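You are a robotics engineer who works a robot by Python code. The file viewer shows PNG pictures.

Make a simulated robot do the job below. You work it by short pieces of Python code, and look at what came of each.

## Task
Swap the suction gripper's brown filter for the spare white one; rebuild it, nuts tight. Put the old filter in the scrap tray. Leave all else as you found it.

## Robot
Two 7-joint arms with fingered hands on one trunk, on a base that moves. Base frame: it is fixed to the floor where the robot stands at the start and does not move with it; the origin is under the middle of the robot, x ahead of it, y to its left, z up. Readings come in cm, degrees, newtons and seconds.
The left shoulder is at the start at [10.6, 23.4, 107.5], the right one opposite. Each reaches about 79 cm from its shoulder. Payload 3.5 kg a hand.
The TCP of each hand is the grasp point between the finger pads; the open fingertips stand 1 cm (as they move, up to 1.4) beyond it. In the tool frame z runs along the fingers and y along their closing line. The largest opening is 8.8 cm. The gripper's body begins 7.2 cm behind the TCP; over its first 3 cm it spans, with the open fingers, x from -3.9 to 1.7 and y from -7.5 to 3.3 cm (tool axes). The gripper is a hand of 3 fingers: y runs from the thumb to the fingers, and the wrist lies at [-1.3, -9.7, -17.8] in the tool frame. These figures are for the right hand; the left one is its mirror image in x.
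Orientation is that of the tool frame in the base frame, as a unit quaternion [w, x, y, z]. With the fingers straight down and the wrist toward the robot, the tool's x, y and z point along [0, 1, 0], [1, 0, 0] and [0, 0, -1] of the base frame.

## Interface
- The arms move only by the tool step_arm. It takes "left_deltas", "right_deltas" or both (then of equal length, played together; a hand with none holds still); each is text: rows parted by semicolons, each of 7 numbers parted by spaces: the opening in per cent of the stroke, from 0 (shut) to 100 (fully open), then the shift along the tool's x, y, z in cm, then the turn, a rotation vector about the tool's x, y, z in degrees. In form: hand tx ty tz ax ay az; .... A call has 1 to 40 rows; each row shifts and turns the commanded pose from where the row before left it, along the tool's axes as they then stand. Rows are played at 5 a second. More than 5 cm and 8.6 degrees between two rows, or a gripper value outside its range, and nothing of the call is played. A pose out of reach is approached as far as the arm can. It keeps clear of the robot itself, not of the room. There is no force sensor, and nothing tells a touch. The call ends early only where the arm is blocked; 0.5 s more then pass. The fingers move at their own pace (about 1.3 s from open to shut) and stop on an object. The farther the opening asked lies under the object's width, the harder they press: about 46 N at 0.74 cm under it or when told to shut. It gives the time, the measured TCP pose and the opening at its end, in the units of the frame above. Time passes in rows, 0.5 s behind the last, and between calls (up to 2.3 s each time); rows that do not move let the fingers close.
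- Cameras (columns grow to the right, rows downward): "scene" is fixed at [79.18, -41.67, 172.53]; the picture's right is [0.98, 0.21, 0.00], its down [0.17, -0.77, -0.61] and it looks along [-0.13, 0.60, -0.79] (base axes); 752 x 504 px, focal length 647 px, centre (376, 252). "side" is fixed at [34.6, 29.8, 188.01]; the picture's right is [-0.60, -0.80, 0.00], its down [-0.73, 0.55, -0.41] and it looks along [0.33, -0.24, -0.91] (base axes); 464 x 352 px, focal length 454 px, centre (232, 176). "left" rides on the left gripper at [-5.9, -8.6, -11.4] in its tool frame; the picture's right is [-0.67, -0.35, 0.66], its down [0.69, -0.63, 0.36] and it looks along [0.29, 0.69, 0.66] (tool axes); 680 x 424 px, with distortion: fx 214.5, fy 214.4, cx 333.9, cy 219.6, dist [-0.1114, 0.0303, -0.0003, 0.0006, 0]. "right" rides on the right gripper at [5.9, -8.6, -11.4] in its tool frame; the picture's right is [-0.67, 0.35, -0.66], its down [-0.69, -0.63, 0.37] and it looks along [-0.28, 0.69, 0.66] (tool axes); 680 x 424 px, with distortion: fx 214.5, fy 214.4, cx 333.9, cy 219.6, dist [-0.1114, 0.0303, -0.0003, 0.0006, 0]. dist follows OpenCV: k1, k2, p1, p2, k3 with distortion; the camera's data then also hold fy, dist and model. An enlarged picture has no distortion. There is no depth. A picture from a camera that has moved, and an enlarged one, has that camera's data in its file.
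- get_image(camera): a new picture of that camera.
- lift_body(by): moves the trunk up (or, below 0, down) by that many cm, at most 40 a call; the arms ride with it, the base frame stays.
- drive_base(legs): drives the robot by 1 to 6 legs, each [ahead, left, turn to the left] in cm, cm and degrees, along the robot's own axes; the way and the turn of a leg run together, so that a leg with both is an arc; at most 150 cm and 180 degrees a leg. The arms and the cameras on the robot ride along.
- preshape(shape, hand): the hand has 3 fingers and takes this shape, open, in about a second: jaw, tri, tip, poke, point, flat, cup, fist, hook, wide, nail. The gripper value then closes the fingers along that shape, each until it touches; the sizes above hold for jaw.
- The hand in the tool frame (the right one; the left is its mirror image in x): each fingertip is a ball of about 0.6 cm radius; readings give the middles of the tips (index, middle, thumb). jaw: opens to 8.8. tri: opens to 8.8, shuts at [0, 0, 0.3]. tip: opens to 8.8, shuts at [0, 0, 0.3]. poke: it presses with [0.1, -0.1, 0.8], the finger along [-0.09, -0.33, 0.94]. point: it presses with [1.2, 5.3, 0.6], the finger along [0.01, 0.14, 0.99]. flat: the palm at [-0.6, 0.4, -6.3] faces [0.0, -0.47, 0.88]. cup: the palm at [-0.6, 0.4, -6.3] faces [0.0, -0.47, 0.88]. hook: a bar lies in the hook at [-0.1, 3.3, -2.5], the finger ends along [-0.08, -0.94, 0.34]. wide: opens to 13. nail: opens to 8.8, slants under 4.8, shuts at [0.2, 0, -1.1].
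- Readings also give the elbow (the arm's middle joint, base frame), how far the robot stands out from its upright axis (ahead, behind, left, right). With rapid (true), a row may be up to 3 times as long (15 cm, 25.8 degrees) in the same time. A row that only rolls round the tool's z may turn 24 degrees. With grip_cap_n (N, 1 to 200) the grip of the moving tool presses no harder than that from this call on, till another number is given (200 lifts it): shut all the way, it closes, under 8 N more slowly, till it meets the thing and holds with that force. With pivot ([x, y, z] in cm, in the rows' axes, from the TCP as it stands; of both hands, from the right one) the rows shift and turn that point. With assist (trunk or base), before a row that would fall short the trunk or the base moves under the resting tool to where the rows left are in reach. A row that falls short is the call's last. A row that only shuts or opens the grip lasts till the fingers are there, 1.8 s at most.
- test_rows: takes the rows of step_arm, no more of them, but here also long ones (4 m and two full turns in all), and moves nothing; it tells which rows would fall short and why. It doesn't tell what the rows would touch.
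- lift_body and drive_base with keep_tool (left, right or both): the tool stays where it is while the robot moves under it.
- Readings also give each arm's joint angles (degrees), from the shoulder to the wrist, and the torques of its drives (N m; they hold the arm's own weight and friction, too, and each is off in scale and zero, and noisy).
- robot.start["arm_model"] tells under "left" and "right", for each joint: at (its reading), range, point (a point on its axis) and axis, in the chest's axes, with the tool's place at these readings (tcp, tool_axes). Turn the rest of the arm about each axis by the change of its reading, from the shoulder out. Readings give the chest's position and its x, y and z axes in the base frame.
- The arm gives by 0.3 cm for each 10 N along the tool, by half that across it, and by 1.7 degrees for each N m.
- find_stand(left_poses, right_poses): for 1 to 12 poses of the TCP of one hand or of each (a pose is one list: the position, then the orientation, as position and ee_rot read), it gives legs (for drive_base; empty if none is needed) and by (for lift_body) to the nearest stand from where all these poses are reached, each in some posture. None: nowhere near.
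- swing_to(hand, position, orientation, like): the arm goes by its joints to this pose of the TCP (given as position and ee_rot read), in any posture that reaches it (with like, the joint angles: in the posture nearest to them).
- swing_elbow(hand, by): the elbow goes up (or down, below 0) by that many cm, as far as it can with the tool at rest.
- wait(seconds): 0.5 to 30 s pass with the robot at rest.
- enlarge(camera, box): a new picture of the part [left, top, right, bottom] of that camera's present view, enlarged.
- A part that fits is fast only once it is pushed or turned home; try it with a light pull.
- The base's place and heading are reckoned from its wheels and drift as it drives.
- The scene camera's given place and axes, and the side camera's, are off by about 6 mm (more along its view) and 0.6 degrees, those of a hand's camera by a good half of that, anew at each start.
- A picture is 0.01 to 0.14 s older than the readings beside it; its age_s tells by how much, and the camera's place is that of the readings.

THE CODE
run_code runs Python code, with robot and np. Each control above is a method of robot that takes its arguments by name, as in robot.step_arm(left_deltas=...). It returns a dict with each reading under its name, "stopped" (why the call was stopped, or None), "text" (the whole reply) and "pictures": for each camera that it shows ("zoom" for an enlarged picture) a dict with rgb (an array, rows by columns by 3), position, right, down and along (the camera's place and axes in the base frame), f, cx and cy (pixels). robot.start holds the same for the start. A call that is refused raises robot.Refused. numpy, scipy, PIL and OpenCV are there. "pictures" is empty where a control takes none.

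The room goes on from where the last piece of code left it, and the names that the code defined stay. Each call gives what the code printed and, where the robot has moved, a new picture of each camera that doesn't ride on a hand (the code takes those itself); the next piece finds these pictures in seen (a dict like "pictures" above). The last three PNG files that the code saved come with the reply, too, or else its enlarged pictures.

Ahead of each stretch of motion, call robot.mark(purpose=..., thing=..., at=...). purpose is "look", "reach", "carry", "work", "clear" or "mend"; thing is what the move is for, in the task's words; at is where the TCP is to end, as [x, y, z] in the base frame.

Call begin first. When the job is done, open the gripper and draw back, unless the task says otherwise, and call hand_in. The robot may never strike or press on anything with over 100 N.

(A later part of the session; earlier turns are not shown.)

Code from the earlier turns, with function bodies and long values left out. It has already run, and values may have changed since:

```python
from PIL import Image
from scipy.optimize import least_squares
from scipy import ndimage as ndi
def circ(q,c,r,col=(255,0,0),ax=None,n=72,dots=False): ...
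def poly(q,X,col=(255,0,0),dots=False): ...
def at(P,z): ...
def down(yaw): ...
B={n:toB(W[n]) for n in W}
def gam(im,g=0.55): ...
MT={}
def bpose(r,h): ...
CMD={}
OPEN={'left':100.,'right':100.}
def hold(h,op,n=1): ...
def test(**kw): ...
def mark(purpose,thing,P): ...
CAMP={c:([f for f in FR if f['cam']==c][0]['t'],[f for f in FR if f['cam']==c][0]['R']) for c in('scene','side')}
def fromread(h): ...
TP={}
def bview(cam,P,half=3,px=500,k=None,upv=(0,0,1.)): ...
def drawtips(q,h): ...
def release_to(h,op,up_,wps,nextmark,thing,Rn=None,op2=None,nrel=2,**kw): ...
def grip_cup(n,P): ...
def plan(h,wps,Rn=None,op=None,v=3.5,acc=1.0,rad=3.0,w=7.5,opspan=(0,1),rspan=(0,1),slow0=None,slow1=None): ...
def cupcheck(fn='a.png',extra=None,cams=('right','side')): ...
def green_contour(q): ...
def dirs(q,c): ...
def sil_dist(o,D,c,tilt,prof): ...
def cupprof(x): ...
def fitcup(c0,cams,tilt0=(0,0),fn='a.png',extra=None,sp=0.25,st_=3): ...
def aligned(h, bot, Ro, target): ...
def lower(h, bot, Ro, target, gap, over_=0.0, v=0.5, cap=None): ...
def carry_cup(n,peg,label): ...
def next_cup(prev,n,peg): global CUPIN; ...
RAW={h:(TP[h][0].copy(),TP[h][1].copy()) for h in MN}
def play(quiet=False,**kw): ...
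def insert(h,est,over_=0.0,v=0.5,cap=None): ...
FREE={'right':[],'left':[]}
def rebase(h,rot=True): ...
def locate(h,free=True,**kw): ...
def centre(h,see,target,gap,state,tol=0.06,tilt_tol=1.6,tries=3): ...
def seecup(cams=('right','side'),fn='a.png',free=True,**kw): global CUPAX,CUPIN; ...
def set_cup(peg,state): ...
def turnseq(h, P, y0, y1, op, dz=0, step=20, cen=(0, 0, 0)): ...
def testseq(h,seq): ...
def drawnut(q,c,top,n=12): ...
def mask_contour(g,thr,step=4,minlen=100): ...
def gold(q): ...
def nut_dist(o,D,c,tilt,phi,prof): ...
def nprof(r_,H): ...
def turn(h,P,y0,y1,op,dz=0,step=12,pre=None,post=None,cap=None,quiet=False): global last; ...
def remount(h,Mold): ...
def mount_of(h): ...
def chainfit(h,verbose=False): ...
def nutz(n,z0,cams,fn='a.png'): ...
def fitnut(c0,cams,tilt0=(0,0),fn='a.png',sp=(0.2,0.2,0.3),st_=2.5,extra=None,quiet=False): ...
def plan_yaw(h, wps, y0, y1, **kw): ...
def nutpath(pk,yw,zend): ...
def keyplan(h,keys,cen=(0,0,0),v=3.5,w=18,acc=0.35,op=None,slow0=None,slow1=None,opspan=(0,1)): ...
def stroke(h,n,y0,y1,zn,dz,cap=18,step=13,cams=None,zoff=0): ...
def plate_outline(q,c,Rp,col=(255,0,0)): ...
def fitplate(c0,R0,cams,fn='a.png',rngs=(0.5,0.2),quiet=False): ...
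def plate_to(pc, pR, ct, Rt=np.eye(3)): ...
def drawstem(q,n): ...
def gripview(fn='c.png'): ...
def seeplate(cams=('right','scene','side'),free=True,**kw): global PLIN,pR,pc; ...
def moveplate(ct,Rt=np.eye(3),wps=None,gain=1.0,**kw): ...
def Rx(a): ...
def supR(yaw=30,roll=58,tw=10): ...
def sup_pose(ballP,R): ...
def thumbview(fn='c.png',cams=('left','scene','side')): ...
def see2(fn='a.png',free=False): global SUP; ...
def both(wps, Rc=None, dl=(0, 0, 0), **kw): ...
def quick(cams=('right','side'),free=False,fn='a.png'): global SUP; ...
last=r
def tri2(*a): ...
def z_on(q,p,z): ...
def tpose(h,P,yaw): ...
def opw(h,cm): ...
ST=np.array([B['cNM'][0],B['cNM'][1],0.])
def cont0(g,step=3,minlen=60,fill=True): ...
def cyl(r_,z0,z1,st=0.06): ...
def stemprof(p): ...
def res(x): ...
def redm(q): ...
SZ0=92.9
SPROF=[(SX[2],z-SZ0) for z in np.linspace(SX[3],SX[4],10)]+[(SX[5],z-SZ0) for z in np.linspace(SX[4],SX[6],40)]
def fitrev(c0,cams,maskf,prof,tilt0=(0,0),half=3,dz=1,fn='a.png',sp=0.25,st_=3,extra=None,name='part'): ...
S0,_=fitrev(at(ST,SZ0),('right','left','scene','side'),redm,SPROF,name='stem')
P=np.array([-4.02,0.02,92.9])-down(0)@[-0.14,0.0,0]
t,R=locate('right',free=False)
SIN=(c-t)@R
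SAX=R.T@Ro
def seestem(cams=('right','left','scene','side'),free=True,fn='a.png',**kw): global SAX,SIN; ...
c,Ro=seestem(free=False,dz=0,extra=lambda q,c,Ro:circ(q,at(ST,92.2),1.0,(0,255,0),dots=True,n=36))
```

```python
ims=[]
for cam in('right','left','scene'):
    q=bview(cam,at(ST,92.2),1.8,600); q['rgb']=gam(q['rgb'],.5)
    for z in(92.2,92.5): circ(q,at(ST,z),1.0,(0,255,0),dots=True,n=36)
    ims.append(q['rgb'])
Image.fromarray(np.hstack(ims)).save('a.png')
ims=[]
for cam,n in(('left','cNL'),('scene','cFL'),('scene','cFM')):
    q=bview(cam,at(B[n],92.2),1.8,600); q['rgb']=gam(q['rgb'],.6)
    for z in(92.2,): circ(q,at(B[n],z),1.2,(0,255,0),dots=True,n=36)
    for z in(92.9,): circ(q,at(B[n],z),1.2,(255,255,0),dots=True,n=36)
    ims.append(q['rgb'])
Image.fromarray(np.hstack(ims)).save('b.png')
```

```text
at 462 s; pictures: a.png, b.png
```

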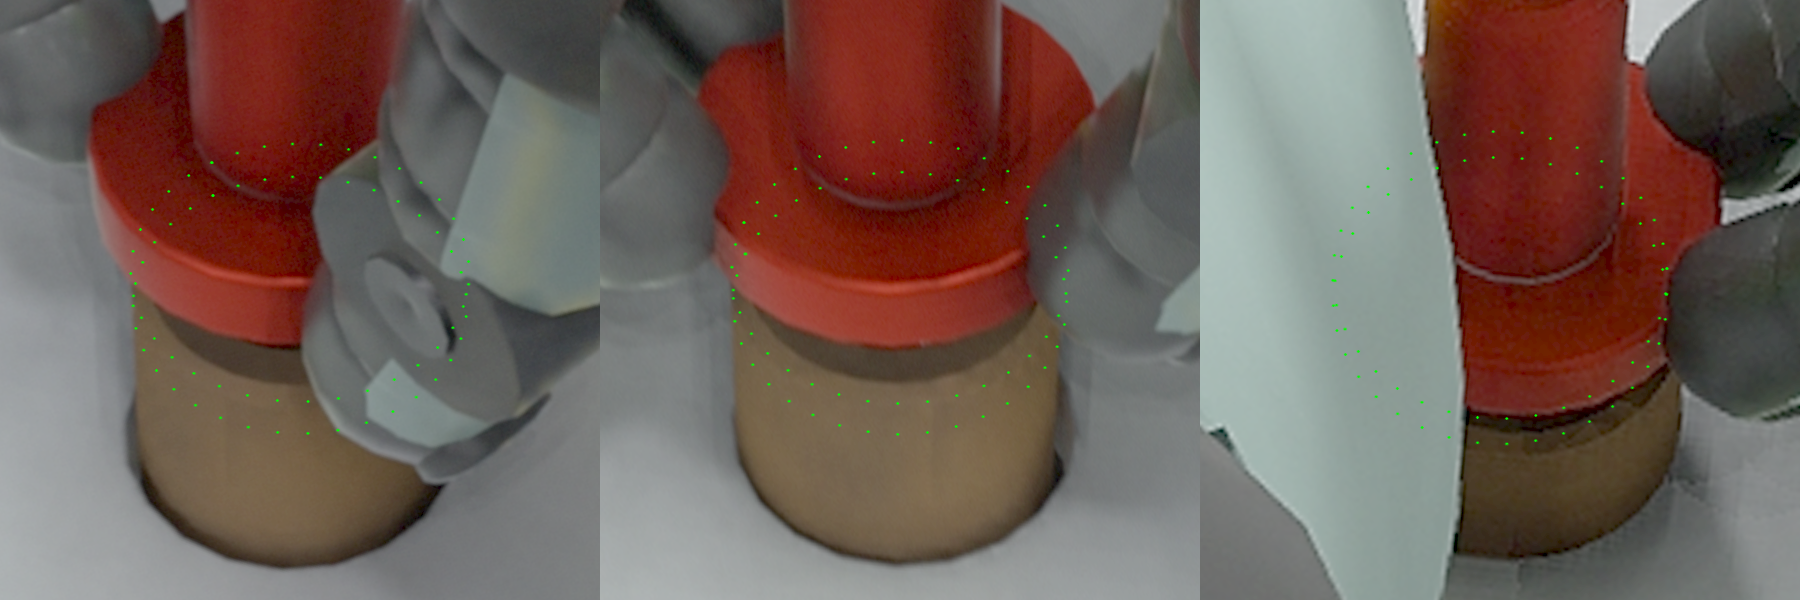

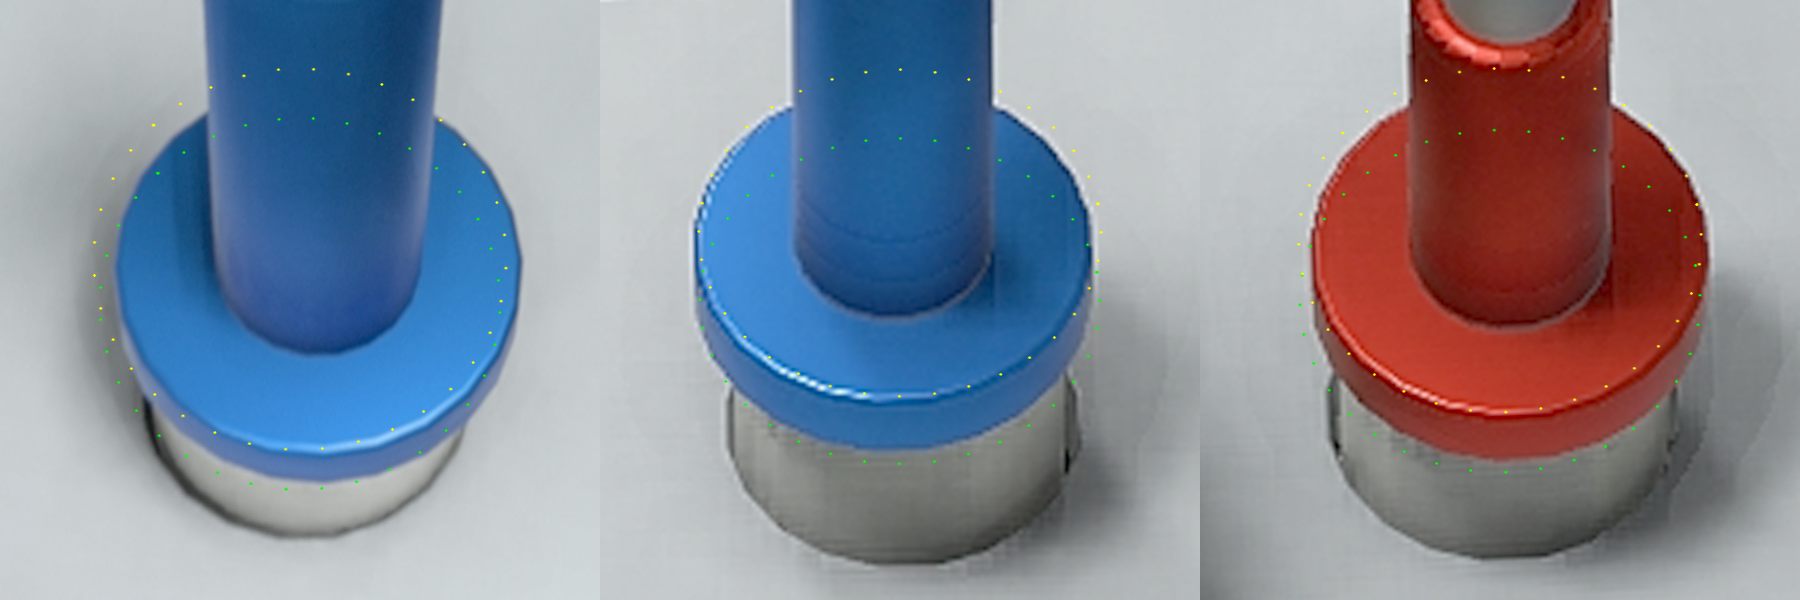

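```python
r=play(right=plan('right',[CMD['right'][0]+[-0.09,0.19,0.15],CMD['right'][0]+[-0.09,0.19,1.3]],v=0.4,acc=0.3,rad=0.15))
c,Ro=seestem(free=False,dz=-0.6,extra=lambda q,c,Ro:circ(q,at(ST,92.3),1.0,(0,255,0),dots=True,n=36))
```

```text
right t=463.2 pos [-4.23  0.37 94.93] err [-0.2   0.02  0.03] ypr [-0.23 -0.16 -0.12] w 1.56 tips [[0.37, 1.36, 0.37], [-1.06, 1.36, 0.32], [0.0, -1.36, 0.22]] 
  right see: 2/3 pts 22/22 edges rms 0.63 sd 0.017 tcp [-4.11  0.33 94.89] [-0.27 -0.11 -0.09] vs read [ 0.11 -0.04 -0.04] vs cmd [-0.08 -0.02 -0.01]
  stem fit [-4.022  0.085 94.939] tilt [-3.8  1.4] sd [0.01 0.01 0.01 0.33 0.21] [64, 47, 86, 44]
  slip [-0.02 -0.   -0.06]
at 463 s; pictures: scene, side, a.png
```

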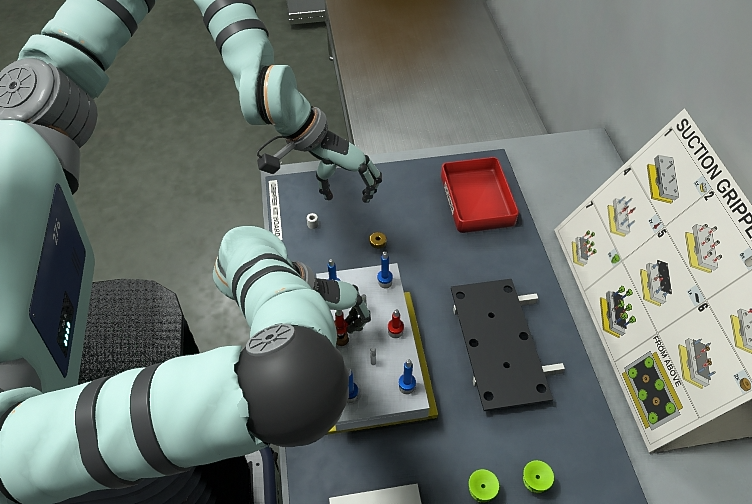

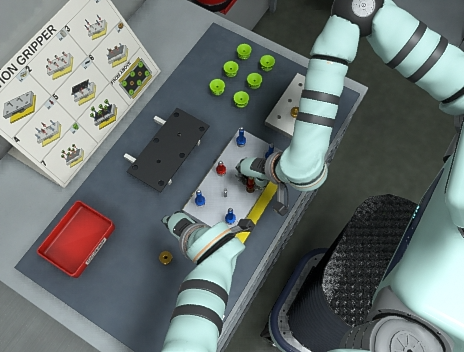

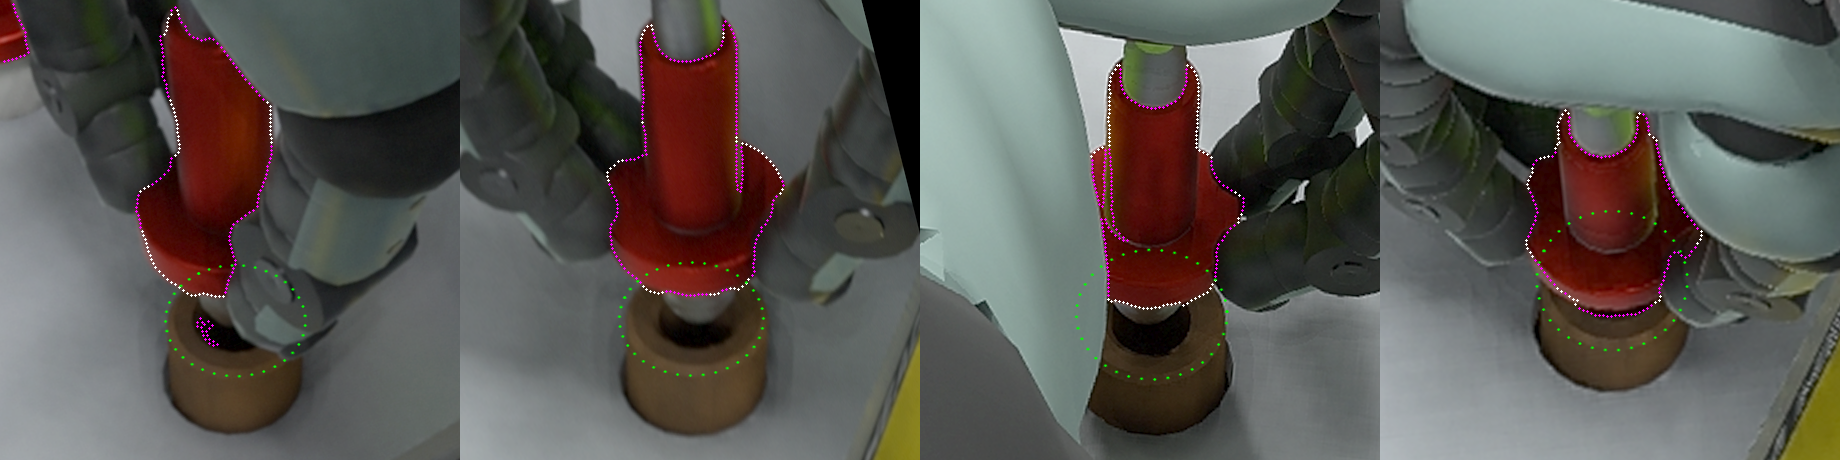

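```python
rebase('right'); rebase('left')
NCF={'left':np.array([0.15,-0.03,0]),'right':np.array([-0.15,-0.03,0])}
sr=plan('right',[at(CMD['right'][0],102),[-3,-18.5,102]],down(5),v=3.0,acc=0.6,rad=2.5,slow0=(0.6,0.8))
RL=down(-10); PL=at(ST,95.0)-RL@NCF['left']
sl=plan('left',[at(PL,101.3),PL],RL,op=40,v=3.0,acc=0.6,rad=3.5)
sl=hold('left',OPEN['left'],4)+sl
n=max(len(sl),len(sr)); cam=lambda h,s:s[1]+s[2]@MT[h][0]
print(len(sl),len(sr),test(left=sl),test(right=sr),min(np.linalg.norm(cam('left',sl[min(i,len(sl)-1)])-cam('right',sr[min(i,len(sr)-1)])) for i in range(n)))
mark('reach','brown filter',at(PL,92.07))
r=play(left=sl,right=sr)
locate('left'); locate('right')
def brownm(q):
    im=ndi.gaussian_filter(np.asarray(q['rgb']).astype(np.float32),(1.0,1.0,0))
    return np.clip(100*(im[...,0]-im[...,2])/(im[...,0]+im[...,2]+15)-11,-10,10)*1.0-30*(im[...,0]>2.2*im[...,1])
FPROF=[(0.92,0)]+[(1.0,z) for z in np.linspace(-0.08,-2.12,30)]+[(0.92,-2.2)]
c,Ro=fitrev(at(ST,92.3),('right','left','scene','side'),brownm,[p for p in FPROF if p[1]>-1.4],dz=-0.3,half=2.6,name='filter',extra=lambda q,c,Ro:drawtips(q,'left'))
```

```text
17 13 left hand would fall short: row 10, 11, 12, 13, 14 (row 10: the arm would meet the other arm; short by 0.8 cm and 0.0 degrees; the last pose is in reach with the trunk mo ok 9.854373896927257
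left t=467.6 pos [-3.79 -0.02 94.96] err [ 0.21  0.13 -0.04] ypr [-9.89 -0.15 -0.13] w 3.56 tips [[-0.5, 2.37, 0.27], [0.9, 2.24, 0.38], [-0.03, -2.47, 0.32]] 
right t=467.6 pos [ -2.99 -18.54 102.16] err [ 0.01 -0.04  0.16] ypr [ 4.82 -0.17 -0.11] w 1.53 tips [[0.5, 1.17, 0.31], [-1.0, 1.46, 0.27], [-0.13, -1.43, 0.11]] 
  left see: 3/4 pts 27/27 edges rms 0.76 sd 0.015 tcp [-3.84 -0.16 94.93] [-9.87 -0.2  -0.15] vs read [-0.05 -0.14 -0.04] vs cmd [ 0.16 -0.01 -0.07]
  right see: 2/2 pts 22/22 edges rms 0.22 sd 0.017 tcp [ -3.09 -18.59 102.08] [ 4.65 -0.19 -0.08] vs read [-0.1  -0.04 -0.07] vs cmd [-0.09 -0.09  0.08]
  filter fit [-4.008 -0.016 92.223] tilt [-0.5 -0.2] sd [0.01 0.01 0.01 0.88 0.65] [138, 111, 146]
at 468 s; pictures: scene, side, a.png
```

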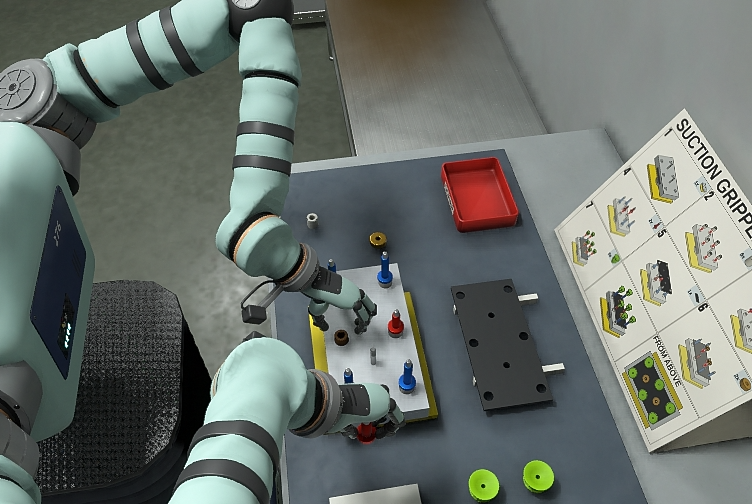

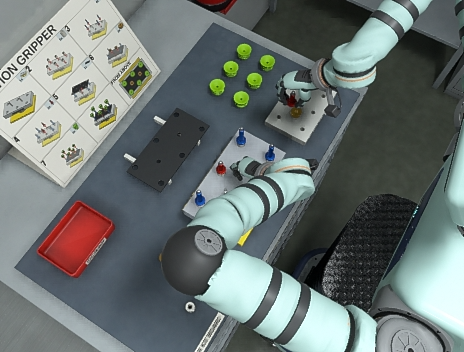

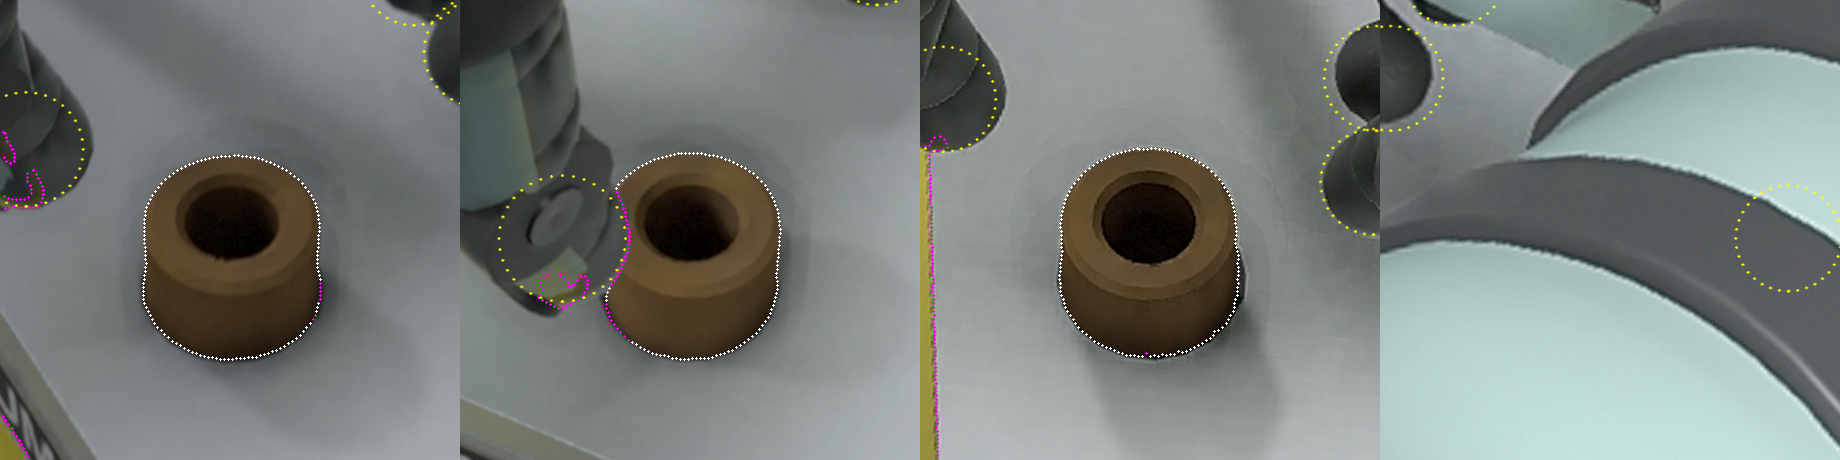

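```python
BF0=c.copy()
rebase('left'); print(CMD['left'][0])
P=at(BF0,92.1)-RL@NCF['left']
r=play(left=plan('left',[P],RL,op=36,v=1.2,acc=0.6)+[(0,P,RL)],grip_cap_n=12)
t,R=locate('left',free=False)
c,Ro=fitrev(BF0,('right','left','scene'),brownm,[p for p in FPROF if p[1]>-1.4],dz=-0.3,half=2.6,name='filter',extra=lambda q,c,Ro:drawtips(q,'left'))
FIN=(c-t)@R; FAX=R.T@Ro; print(FIN,[(t+R@np.array(T_)-c).round(2) for T_ in last['left_fingertips']])
```

```text
[-3.862 -0.164 94.949]
left t=470.1 pos [-3.9  -0.2  92.12] err [ 0.1  -0.03  0.02] ypr [-10.14   0.03   0.02] w 1.41 tips [[-0.54, 1.01, 0.29], [0.91, 1.06, 0.32], [0.01, -1.62, 0.2]] 
  left see: 2/3 pts 25/25 edges rms 0.86 sd 0.016 tcp [-3.94 -0.22 92.13] [-10.16  -0.08  -0.  ] vs read [-0.04 -0.02  0.01] vs cmd [ 0.06 -0.06  0.03]
  filter fit [-4.063  0.026 92.282] tilt [-1.1 -1.8] sd [0.01 0.02 0.02 1.24 0.87] [53, 82, 113]
[ 0.224 -0.164 -0.151] [array([ 1.02, -0.96, -0.44]), array([ 1.33,  0.46, -0.47]), array([-1.47,  0.05, -0.35])]
at 470 s; pictures: scene, side, a.png
```

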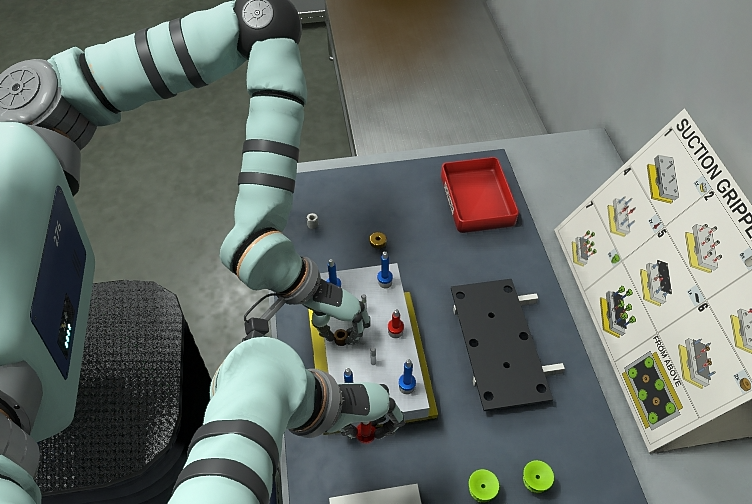

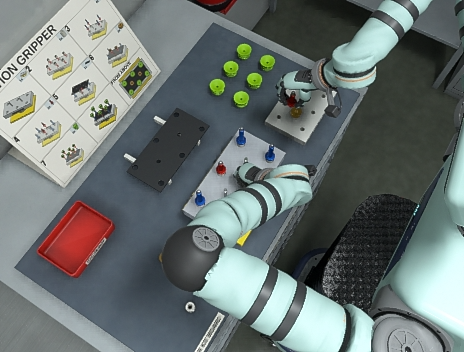

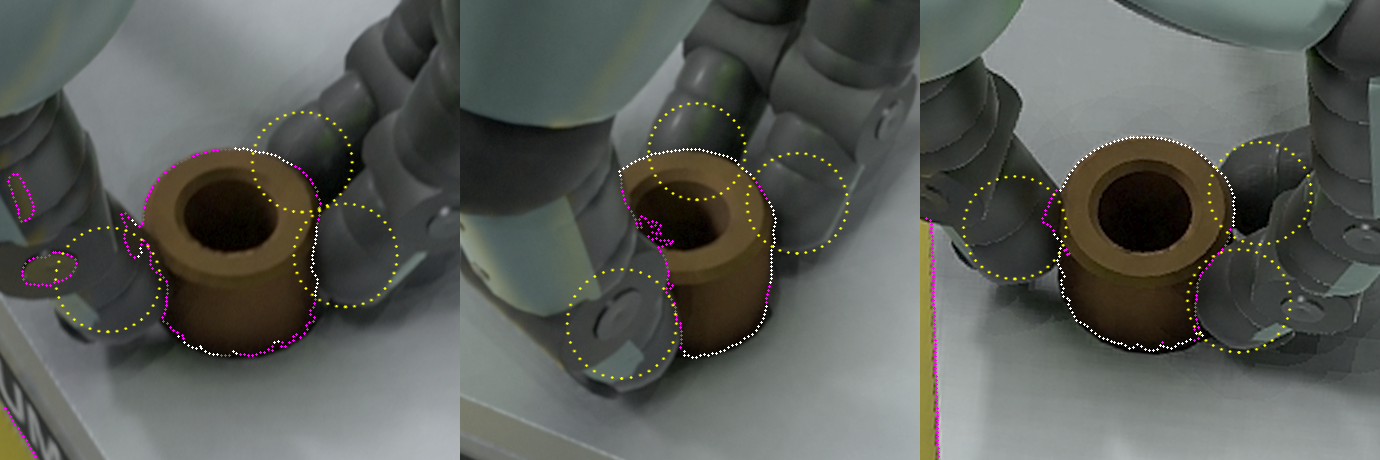

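```python
ims=[]
for cam in('scene','side'):
    try:
        q=bview(cam,[24.9,30.1,84.5],10,700); q['rgb']=gam(q['rgb'],.7)
        poly(q,np.array([[19.6,22.7,86.7],[30.3,22.7,86.7],[30.3,37.5,86.7],[19.6,37.5,86.7],[19.6,22.7,86.7]]),(0,255,0))
        poly(q,np.array([[20.1,23.2,83.7],[29.8,23.2,83.7],[29.8,37,83.7],[20.1,37,83.7],[20.1,23.2,83.7]]),(0,255,255))
        ims.append(q['rgb'])
    except Exception as e: print(e)
Image.fromarray(np.hstack(ims)).save('a.png')
```

```text
at 470 s; pictures: a.png
```

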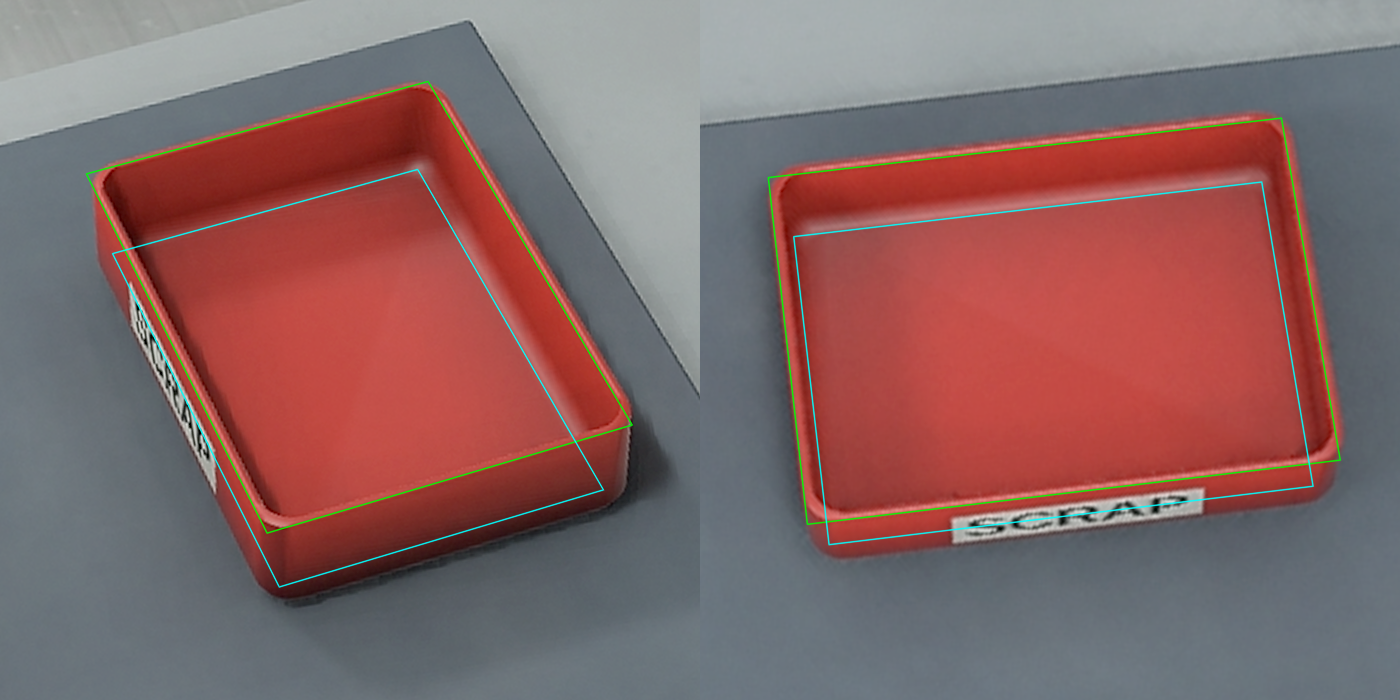

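```python
rebase('left'); t0=CMD['left'][0]; PT=np.array([24.6,29.5,85.9])
mark('carry','brown filter',PT)
sl=plan('left',[t0+[0.04,0,9.9],at(PT,102),PT],RL,v=3.8,acc=0.7,rad=[2.2,12],slow0=(1.0,0.5),slow1=(0.8,0.6))
print(len(sl),test(left=sl))
r=play(left=sl)
t,R=locate('left',free=False)
ims=[]
for cam in('left','scene','side'):
    q=bview(cam,t+R@FIN-[0,0,1],3.5,500); q['rgb']=gam(q['rgb'],.7); circ(q,t+R@FIN-[0,0,2.2],1,(0,255,0),dots=True,n=30); ims.append(q['rgb'])
Image.fromarray(np.hstack(ims)).save('a.png')
ims=[]
for cam in('right','scene','side'):
    q=bview(cam,at(ST,90.9),2,500); q['rgb']=gam(q['rgb'],.7); circ(q,at(ST,90.92),1.1,(0,255,0),dots=True,n=30);circ(q,at(ST,90.08),1.1,(0,255,255),dots=True,n=30); ims.append(q['rgb'])
Image.fromarray(np.hstack(ims)).save('b.png')
```

```text
24 ok
left t=476.0 pos [24.81 29.4  85.95] err [ 0.21 -0.1   0.05] ypr [-10.14  -0.06  -0.06] w 1.26 tips [[-0.53, 0.9, 0.28], [0.91, 1.06, 0.32], [0.04, -1.43, 0.18]] 
  left see: 0/0 pts 0/0 edges rms 0.00 sd 0.159 tcp [24.81 29.4  85.95] [-10.14  -0.06  -0.06] vs read [-0. -0.  0.] vs cmd [ 0.21 -0.1   0.05]
at 476 s; pictures: scene, side, a.png, b.png
```

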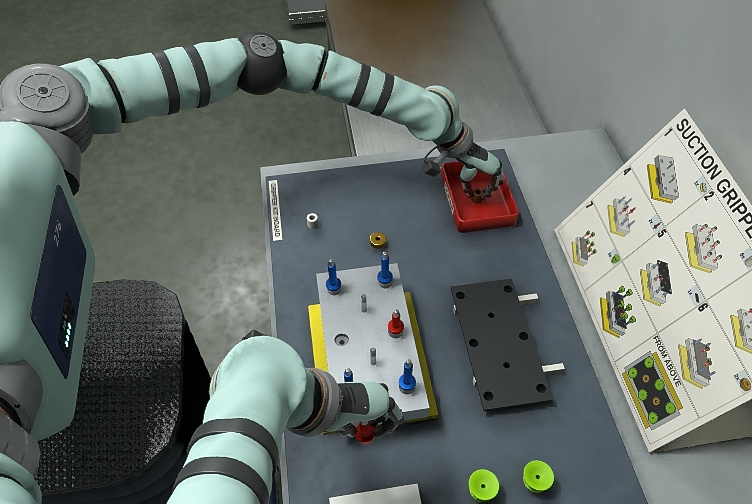

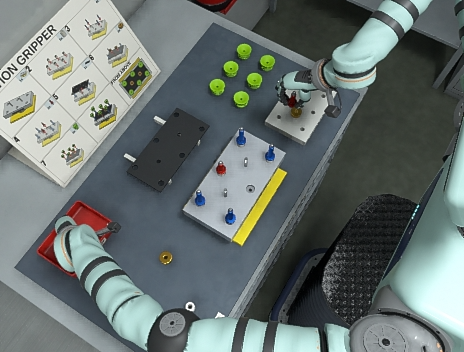

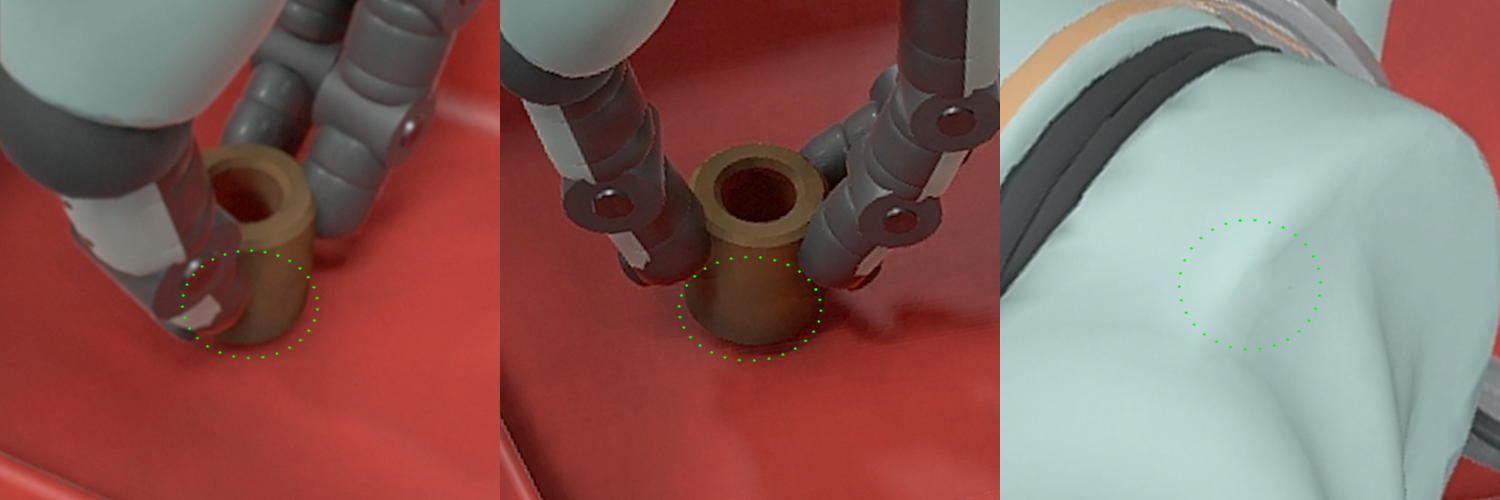

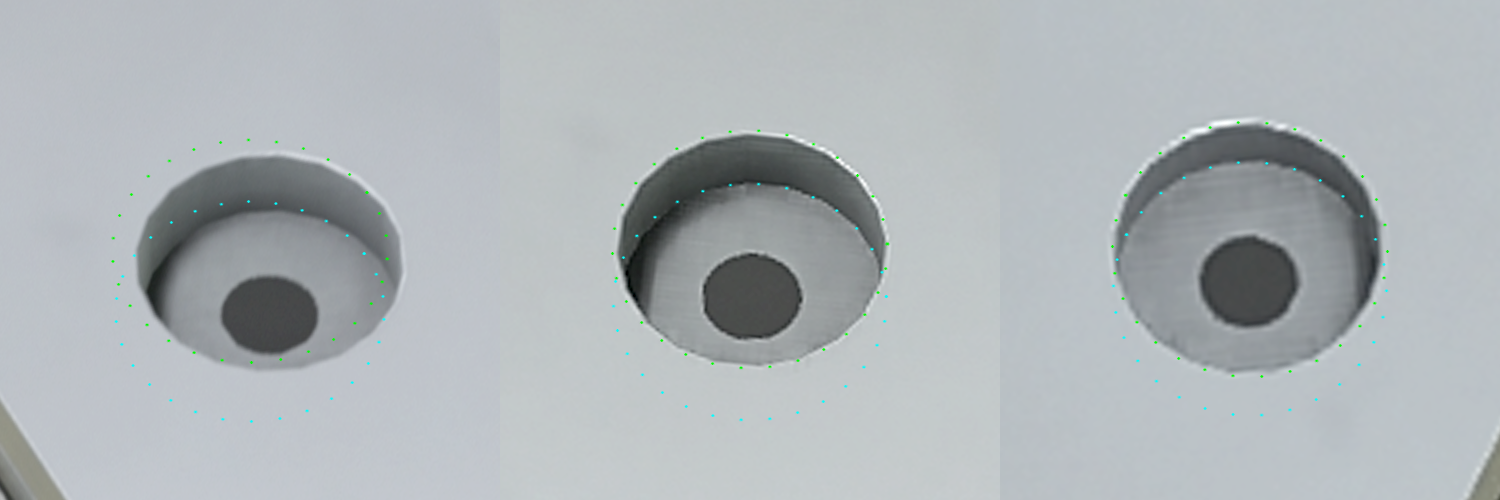

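```python
r=play(left=plan('left',[CMD['left'][0]-[0,0,0.3]],v=0.4,acc=0.4),quiet=True)
SP0=np.array([-6,29,85.55]); PS=at(SP0,88.3)-RL@NCF['left']
r=release_to('left',40,5.5,[at(PS,91.5),PS],('reach','spare white filter',at(PS,85.4)),'brown filter',Rn=RL,v=3.8,acc=0.8,rad=[3,3])
locate('left')
def whitem(q):
    im=ndi.gaussian_filter(np.asarray(q['rgb']).astype(np.float32),(1.0,1.0,0)); d=(im[...,0]-im[...,2])/(im[...,0]+im[...,2]+15)
    bg=np.median(np.concatenate([d[-40:].ravel(),d[:,:30].ravel(),d[:,-30:].ravel()])); 
    return np.clip(100*(d-bg*0.5),-5,5)-20*(im[...,1]>1.12*im[...,0])
FPROF=[(0.92,0)]+[(1.0,z) for z in np.linspace(-0.08,-2.0,30)]+[(0.92,-2.08)]
c,Ro=fitrev(SP0,('left','scene','side'),whitem,FPROF,dz=-0.8,half=2.6,name='spare',extra=lambda q,c,Ro:drawtips(q,'left'))
Image.fromarray(gam(bview('scene',[24.8,29.5,84.5],8,600)['rgb'],.8)).save('b.png')
```

```text
left t=481.8 pos [-5.67 28.6  88.45] err [ 0.32 -0.24  0.15] ypr [-10.14  -0.14   0.03] w 3.44 tips [[-0.45, 2.29, 0.37], [1.0, 2.25, 0.27], [0.01, -2.37, 0.2]] 
  left see: 0/0 pts 3/3 edges rms 0.76 sd 0.158 tcp [-5.93 28.58 88.51] [-10.24  -0.19   0.23] vs read [-0.25 -0.02  0.06] vs cmd [ 0.07 -0.27  0.21]
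  spare fit [-6.267 29.826 85.464] tilt [-48.6   7. ] sd [0.01 0.02 0.03 0.24 0.14] [38, 105, 30]
at 482 s; pictures: scene, side, a.png, b.png
```

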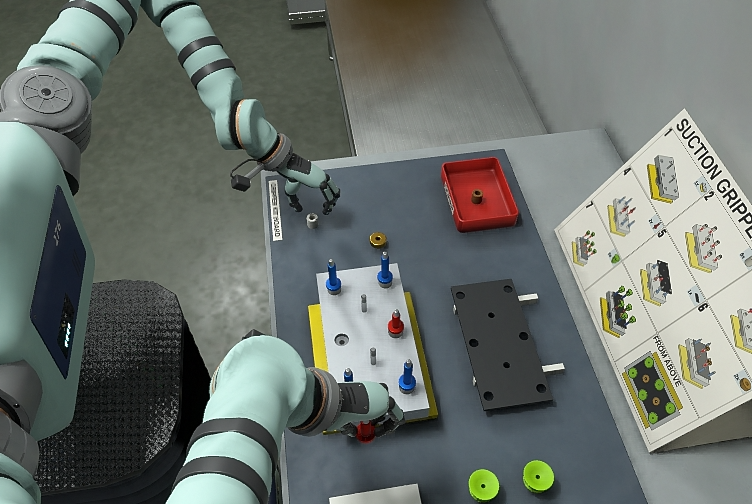

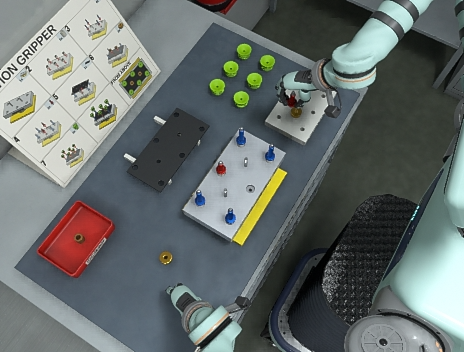

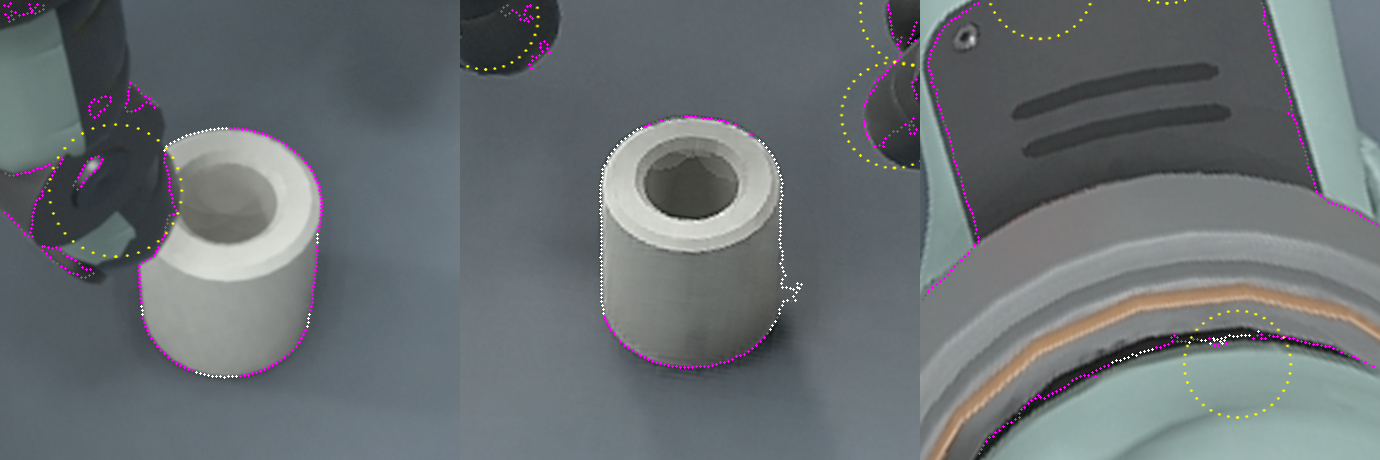

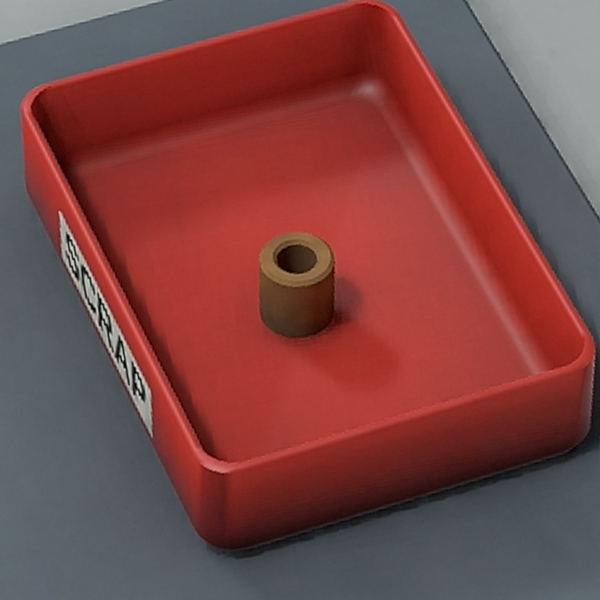

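```python
q=bview('scene',SP0-[0,0,.8],2.0,500); ct=cont0(whitem(q)); D=dirs(q,ct)
f=lambda x:sil_dist(q['position'],D,np.array([x[0],x[1],85.55]),(0,0),[(x[3]-.08,0),(x[3],-.08),(x[3],x[2]+.08),(x[3]-.08,x[2])]+[(x[3],z) for z in np.linspace(-.08,x[2]+.08,25)])/0.02
x=least_squares(f,[-6,29,-2.08,1.0],loss='cauchy').x; print(x.round(3))
FH=-x[2]; FPROF=[(x[3]-.08,0)]+[(x[3],z) for z in np.linspace(-0.08,-FH+.08,30)]+[(x[3]-.08,-FH)]
SP0=np.array([x[0],x[1],85.55])
def whitem2(q):
    g=np.asarray(q['rgb']).astype(np.float32).mean(2); return np.minimum(whitem(q),ndi.gaussian_filter(g,1)-85)
c,Ro=fitrev(SP0,('left',),whitem2,FPROF,dz=-0.8,half=2.2,st_=0.3,name='spare',extra=lambda q,c,Ro:drawtips(q,'left'))
print('hand from spare',TP['left'][0]+SP0-c,'read',bpose(last,'left')[0],'cmd',CMD['left'][0])
```

```text
[-5.986 29.047 -2.134  1.019]
  spare fit [-6.115 28.975 85.518] tilt [-0.   0.1] sd [0.03 0.02 0.05 0.27 0.29] [124]
hand from spare [-5.797 28.653 88.544] read [-5.672 28.603 88.449] cmd [-5.997 28.847 88.3  ]
at 482 s; pictures: a.png
```

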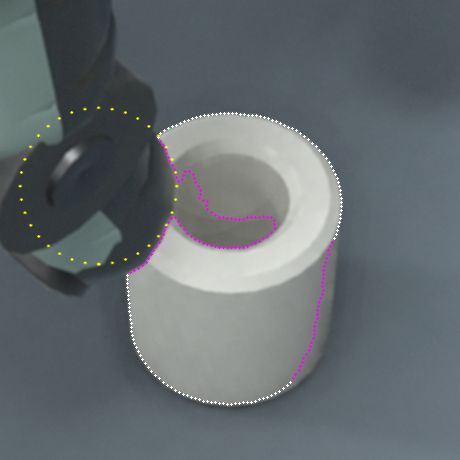

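```python
TP['left']=(TP['left'][0]+SP0-c,TP['left'][1]); CAMP['left']=(CAMP['left'][0]+SP0-c,CAMP['left'][1])
FREE['left']=[(RAW['left'],TP['left'])]; rebase('left')
P=at(SP0,85.35)-RL@[0.18,-0.03,0]
r=play(left=plan('left',[P+[0,0,1.5],P],RL,op=36,v=1.2,acc=0.6,rad=1)+[(0,P,RL)],grip_cap_n=12)
TP['left']=bpose(last,'left'); CAMP['left']=fromread('left'); t,R=TP['left']
c,Ro=fitrev(SP0,('left',),whitem2,FPROF,dz=-0.8,half=2.2,st_=1,name='spare',extra=lambda q,c,Ro:drawtips(q,'left'))
FIN=(c-t)@R; FAX=R.T@Ro; print(FIN,[(t+R@np.array(T_)-c).round(2) for T_ in last['left_fingertips']])
q=bview('scene',SP0-[0,0,.5],3,500); circ(q,SP0,1,dots=True); Image.fromarray(gam(q['rgb'],.7)).save('b.png')
```

```text
left t=484.3 pos [-6.08 28.89 85.2 ] err [-0.09  0.03 -0.15] ypr [-9.89  0.16 -0.32] w 1.36 tips [[-0.52, 1.08, 0.3], [0.87, 1.03, 0.27], [0.01, -1.42, 0.23]] 
  spare fit [-6.037 29.065 85.5  ] tilt [1.1 0.3] sd [0.06 0.02 0.05 0.83 0.96] [87]
[ 0.181  0.01  -0.301] [array([ 0.94, -0.87, -0.6 ]), array([ 1.13,  0.5 , -0.56]), array([-1.44,  0.08, -0.54])]
at 484 s; pictures: scene, side, a.png, b.png
```

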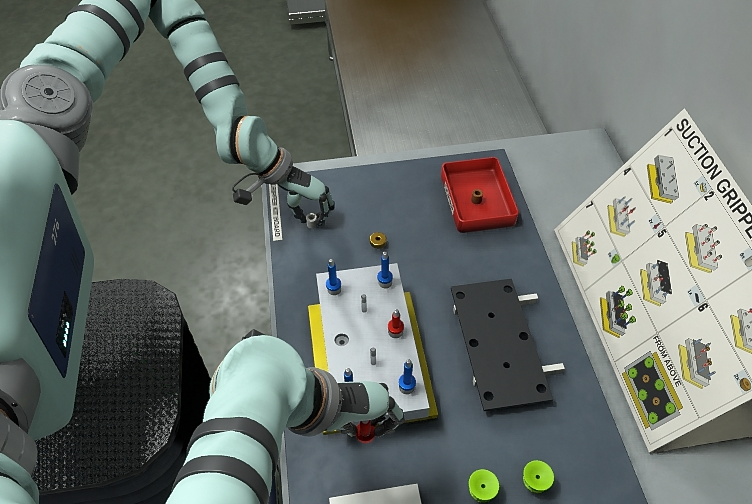

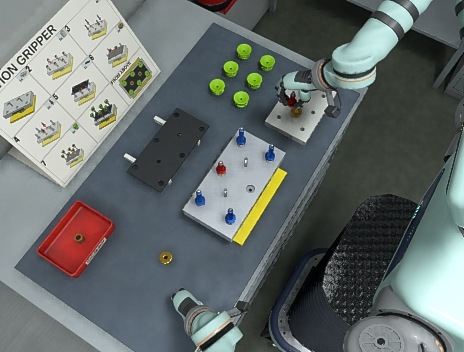

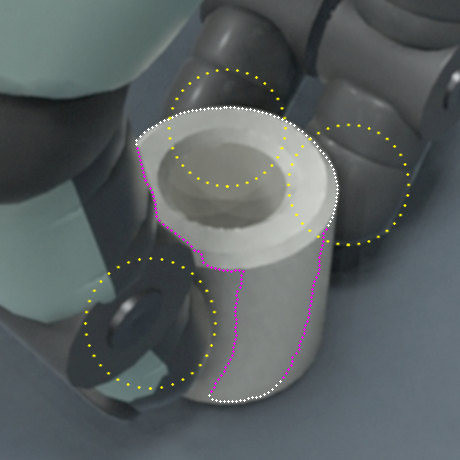

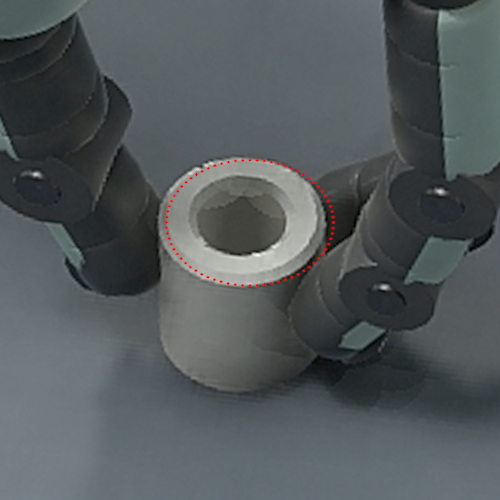

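```python
rebase('left'); t0=CMD['left'][0]; PP=at(ST,93.65)-RL@FIN
mark('carry','spare white filter',PP-[0,0,1.38])
sl=plan('left',[at(t0,101.9)+[0.4,-3,0],at(PP,101.9),PP],RL,v=3.8,acc=0.7,rad=[9,3.5],slow0=(0.4,0.8),slow1=(1,0.8))
print(len(sl),test(left=sl), min(s[1][2] for s in sl if abs(s[1][1]-9)<3.5))
r=play(left=sl)
t,R=locate('left'); locate('right')
def drawfilt(q,c,Ro,col=(255,0,0)):
    tt=np.linspace(0,2*np.pi,31)
    for r_,z in[(0.62,0),(1.0,-0.1),(0.92,-FH)]: poly(q,c+np.stack([r_*np.cos(tt),r_*np.sin(tt),z+0*tt],1)@Ro.T,col,dots=True)
ims=[]
for cam in('left','right','scene'):
    q=bview(cam,at(ST,92.2),2.4,600); q['rgb']=gam(q['rgb'],.85); drawfilt(q,t+R@FIN,R@FAX); circ(q,at(ST,90.92),1.1,(0,255,0),dots=True,n=30); ims.append(q['rgb'])
Image.fromarray(np.hstack(ims)).save('a.png'); print(t+R@FIN)
```

```text
18 ok 101.9
left t=489.0 pos [-4.08  0.02 93.04] err [-0.03  0.19 -0.3 ] ypr [-9.89  0.16 -0.32] w 1.15 tips [[-0.52, 1.08, 0.3], [0.87, 1.03, 0.27], [0.03, -1.35, 0.2]] 
  left see: 2/3 pts 25/25 edges rms 0.84 sd 0.016 tcp [-4.1  -0.06 93.  ] [-9.85  0.18 -0.28] vs read [-0.02 -0.08 -0.04] vs cmd [-0.05  0.11 -0.34]
  right see: 1/1 pts 23/23 edges rms 0.19 sd 0.061 tcp [ -3.17 -18.57 102.12] [ 4.71 -0.13 -0.08] vs read [-0.01 -0.04  0.05] vs cmd [-0.17 -0.07  0.12]
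[-4.057  0.111 93.306]
at 489 s; pictures: scene, side, a.png
```

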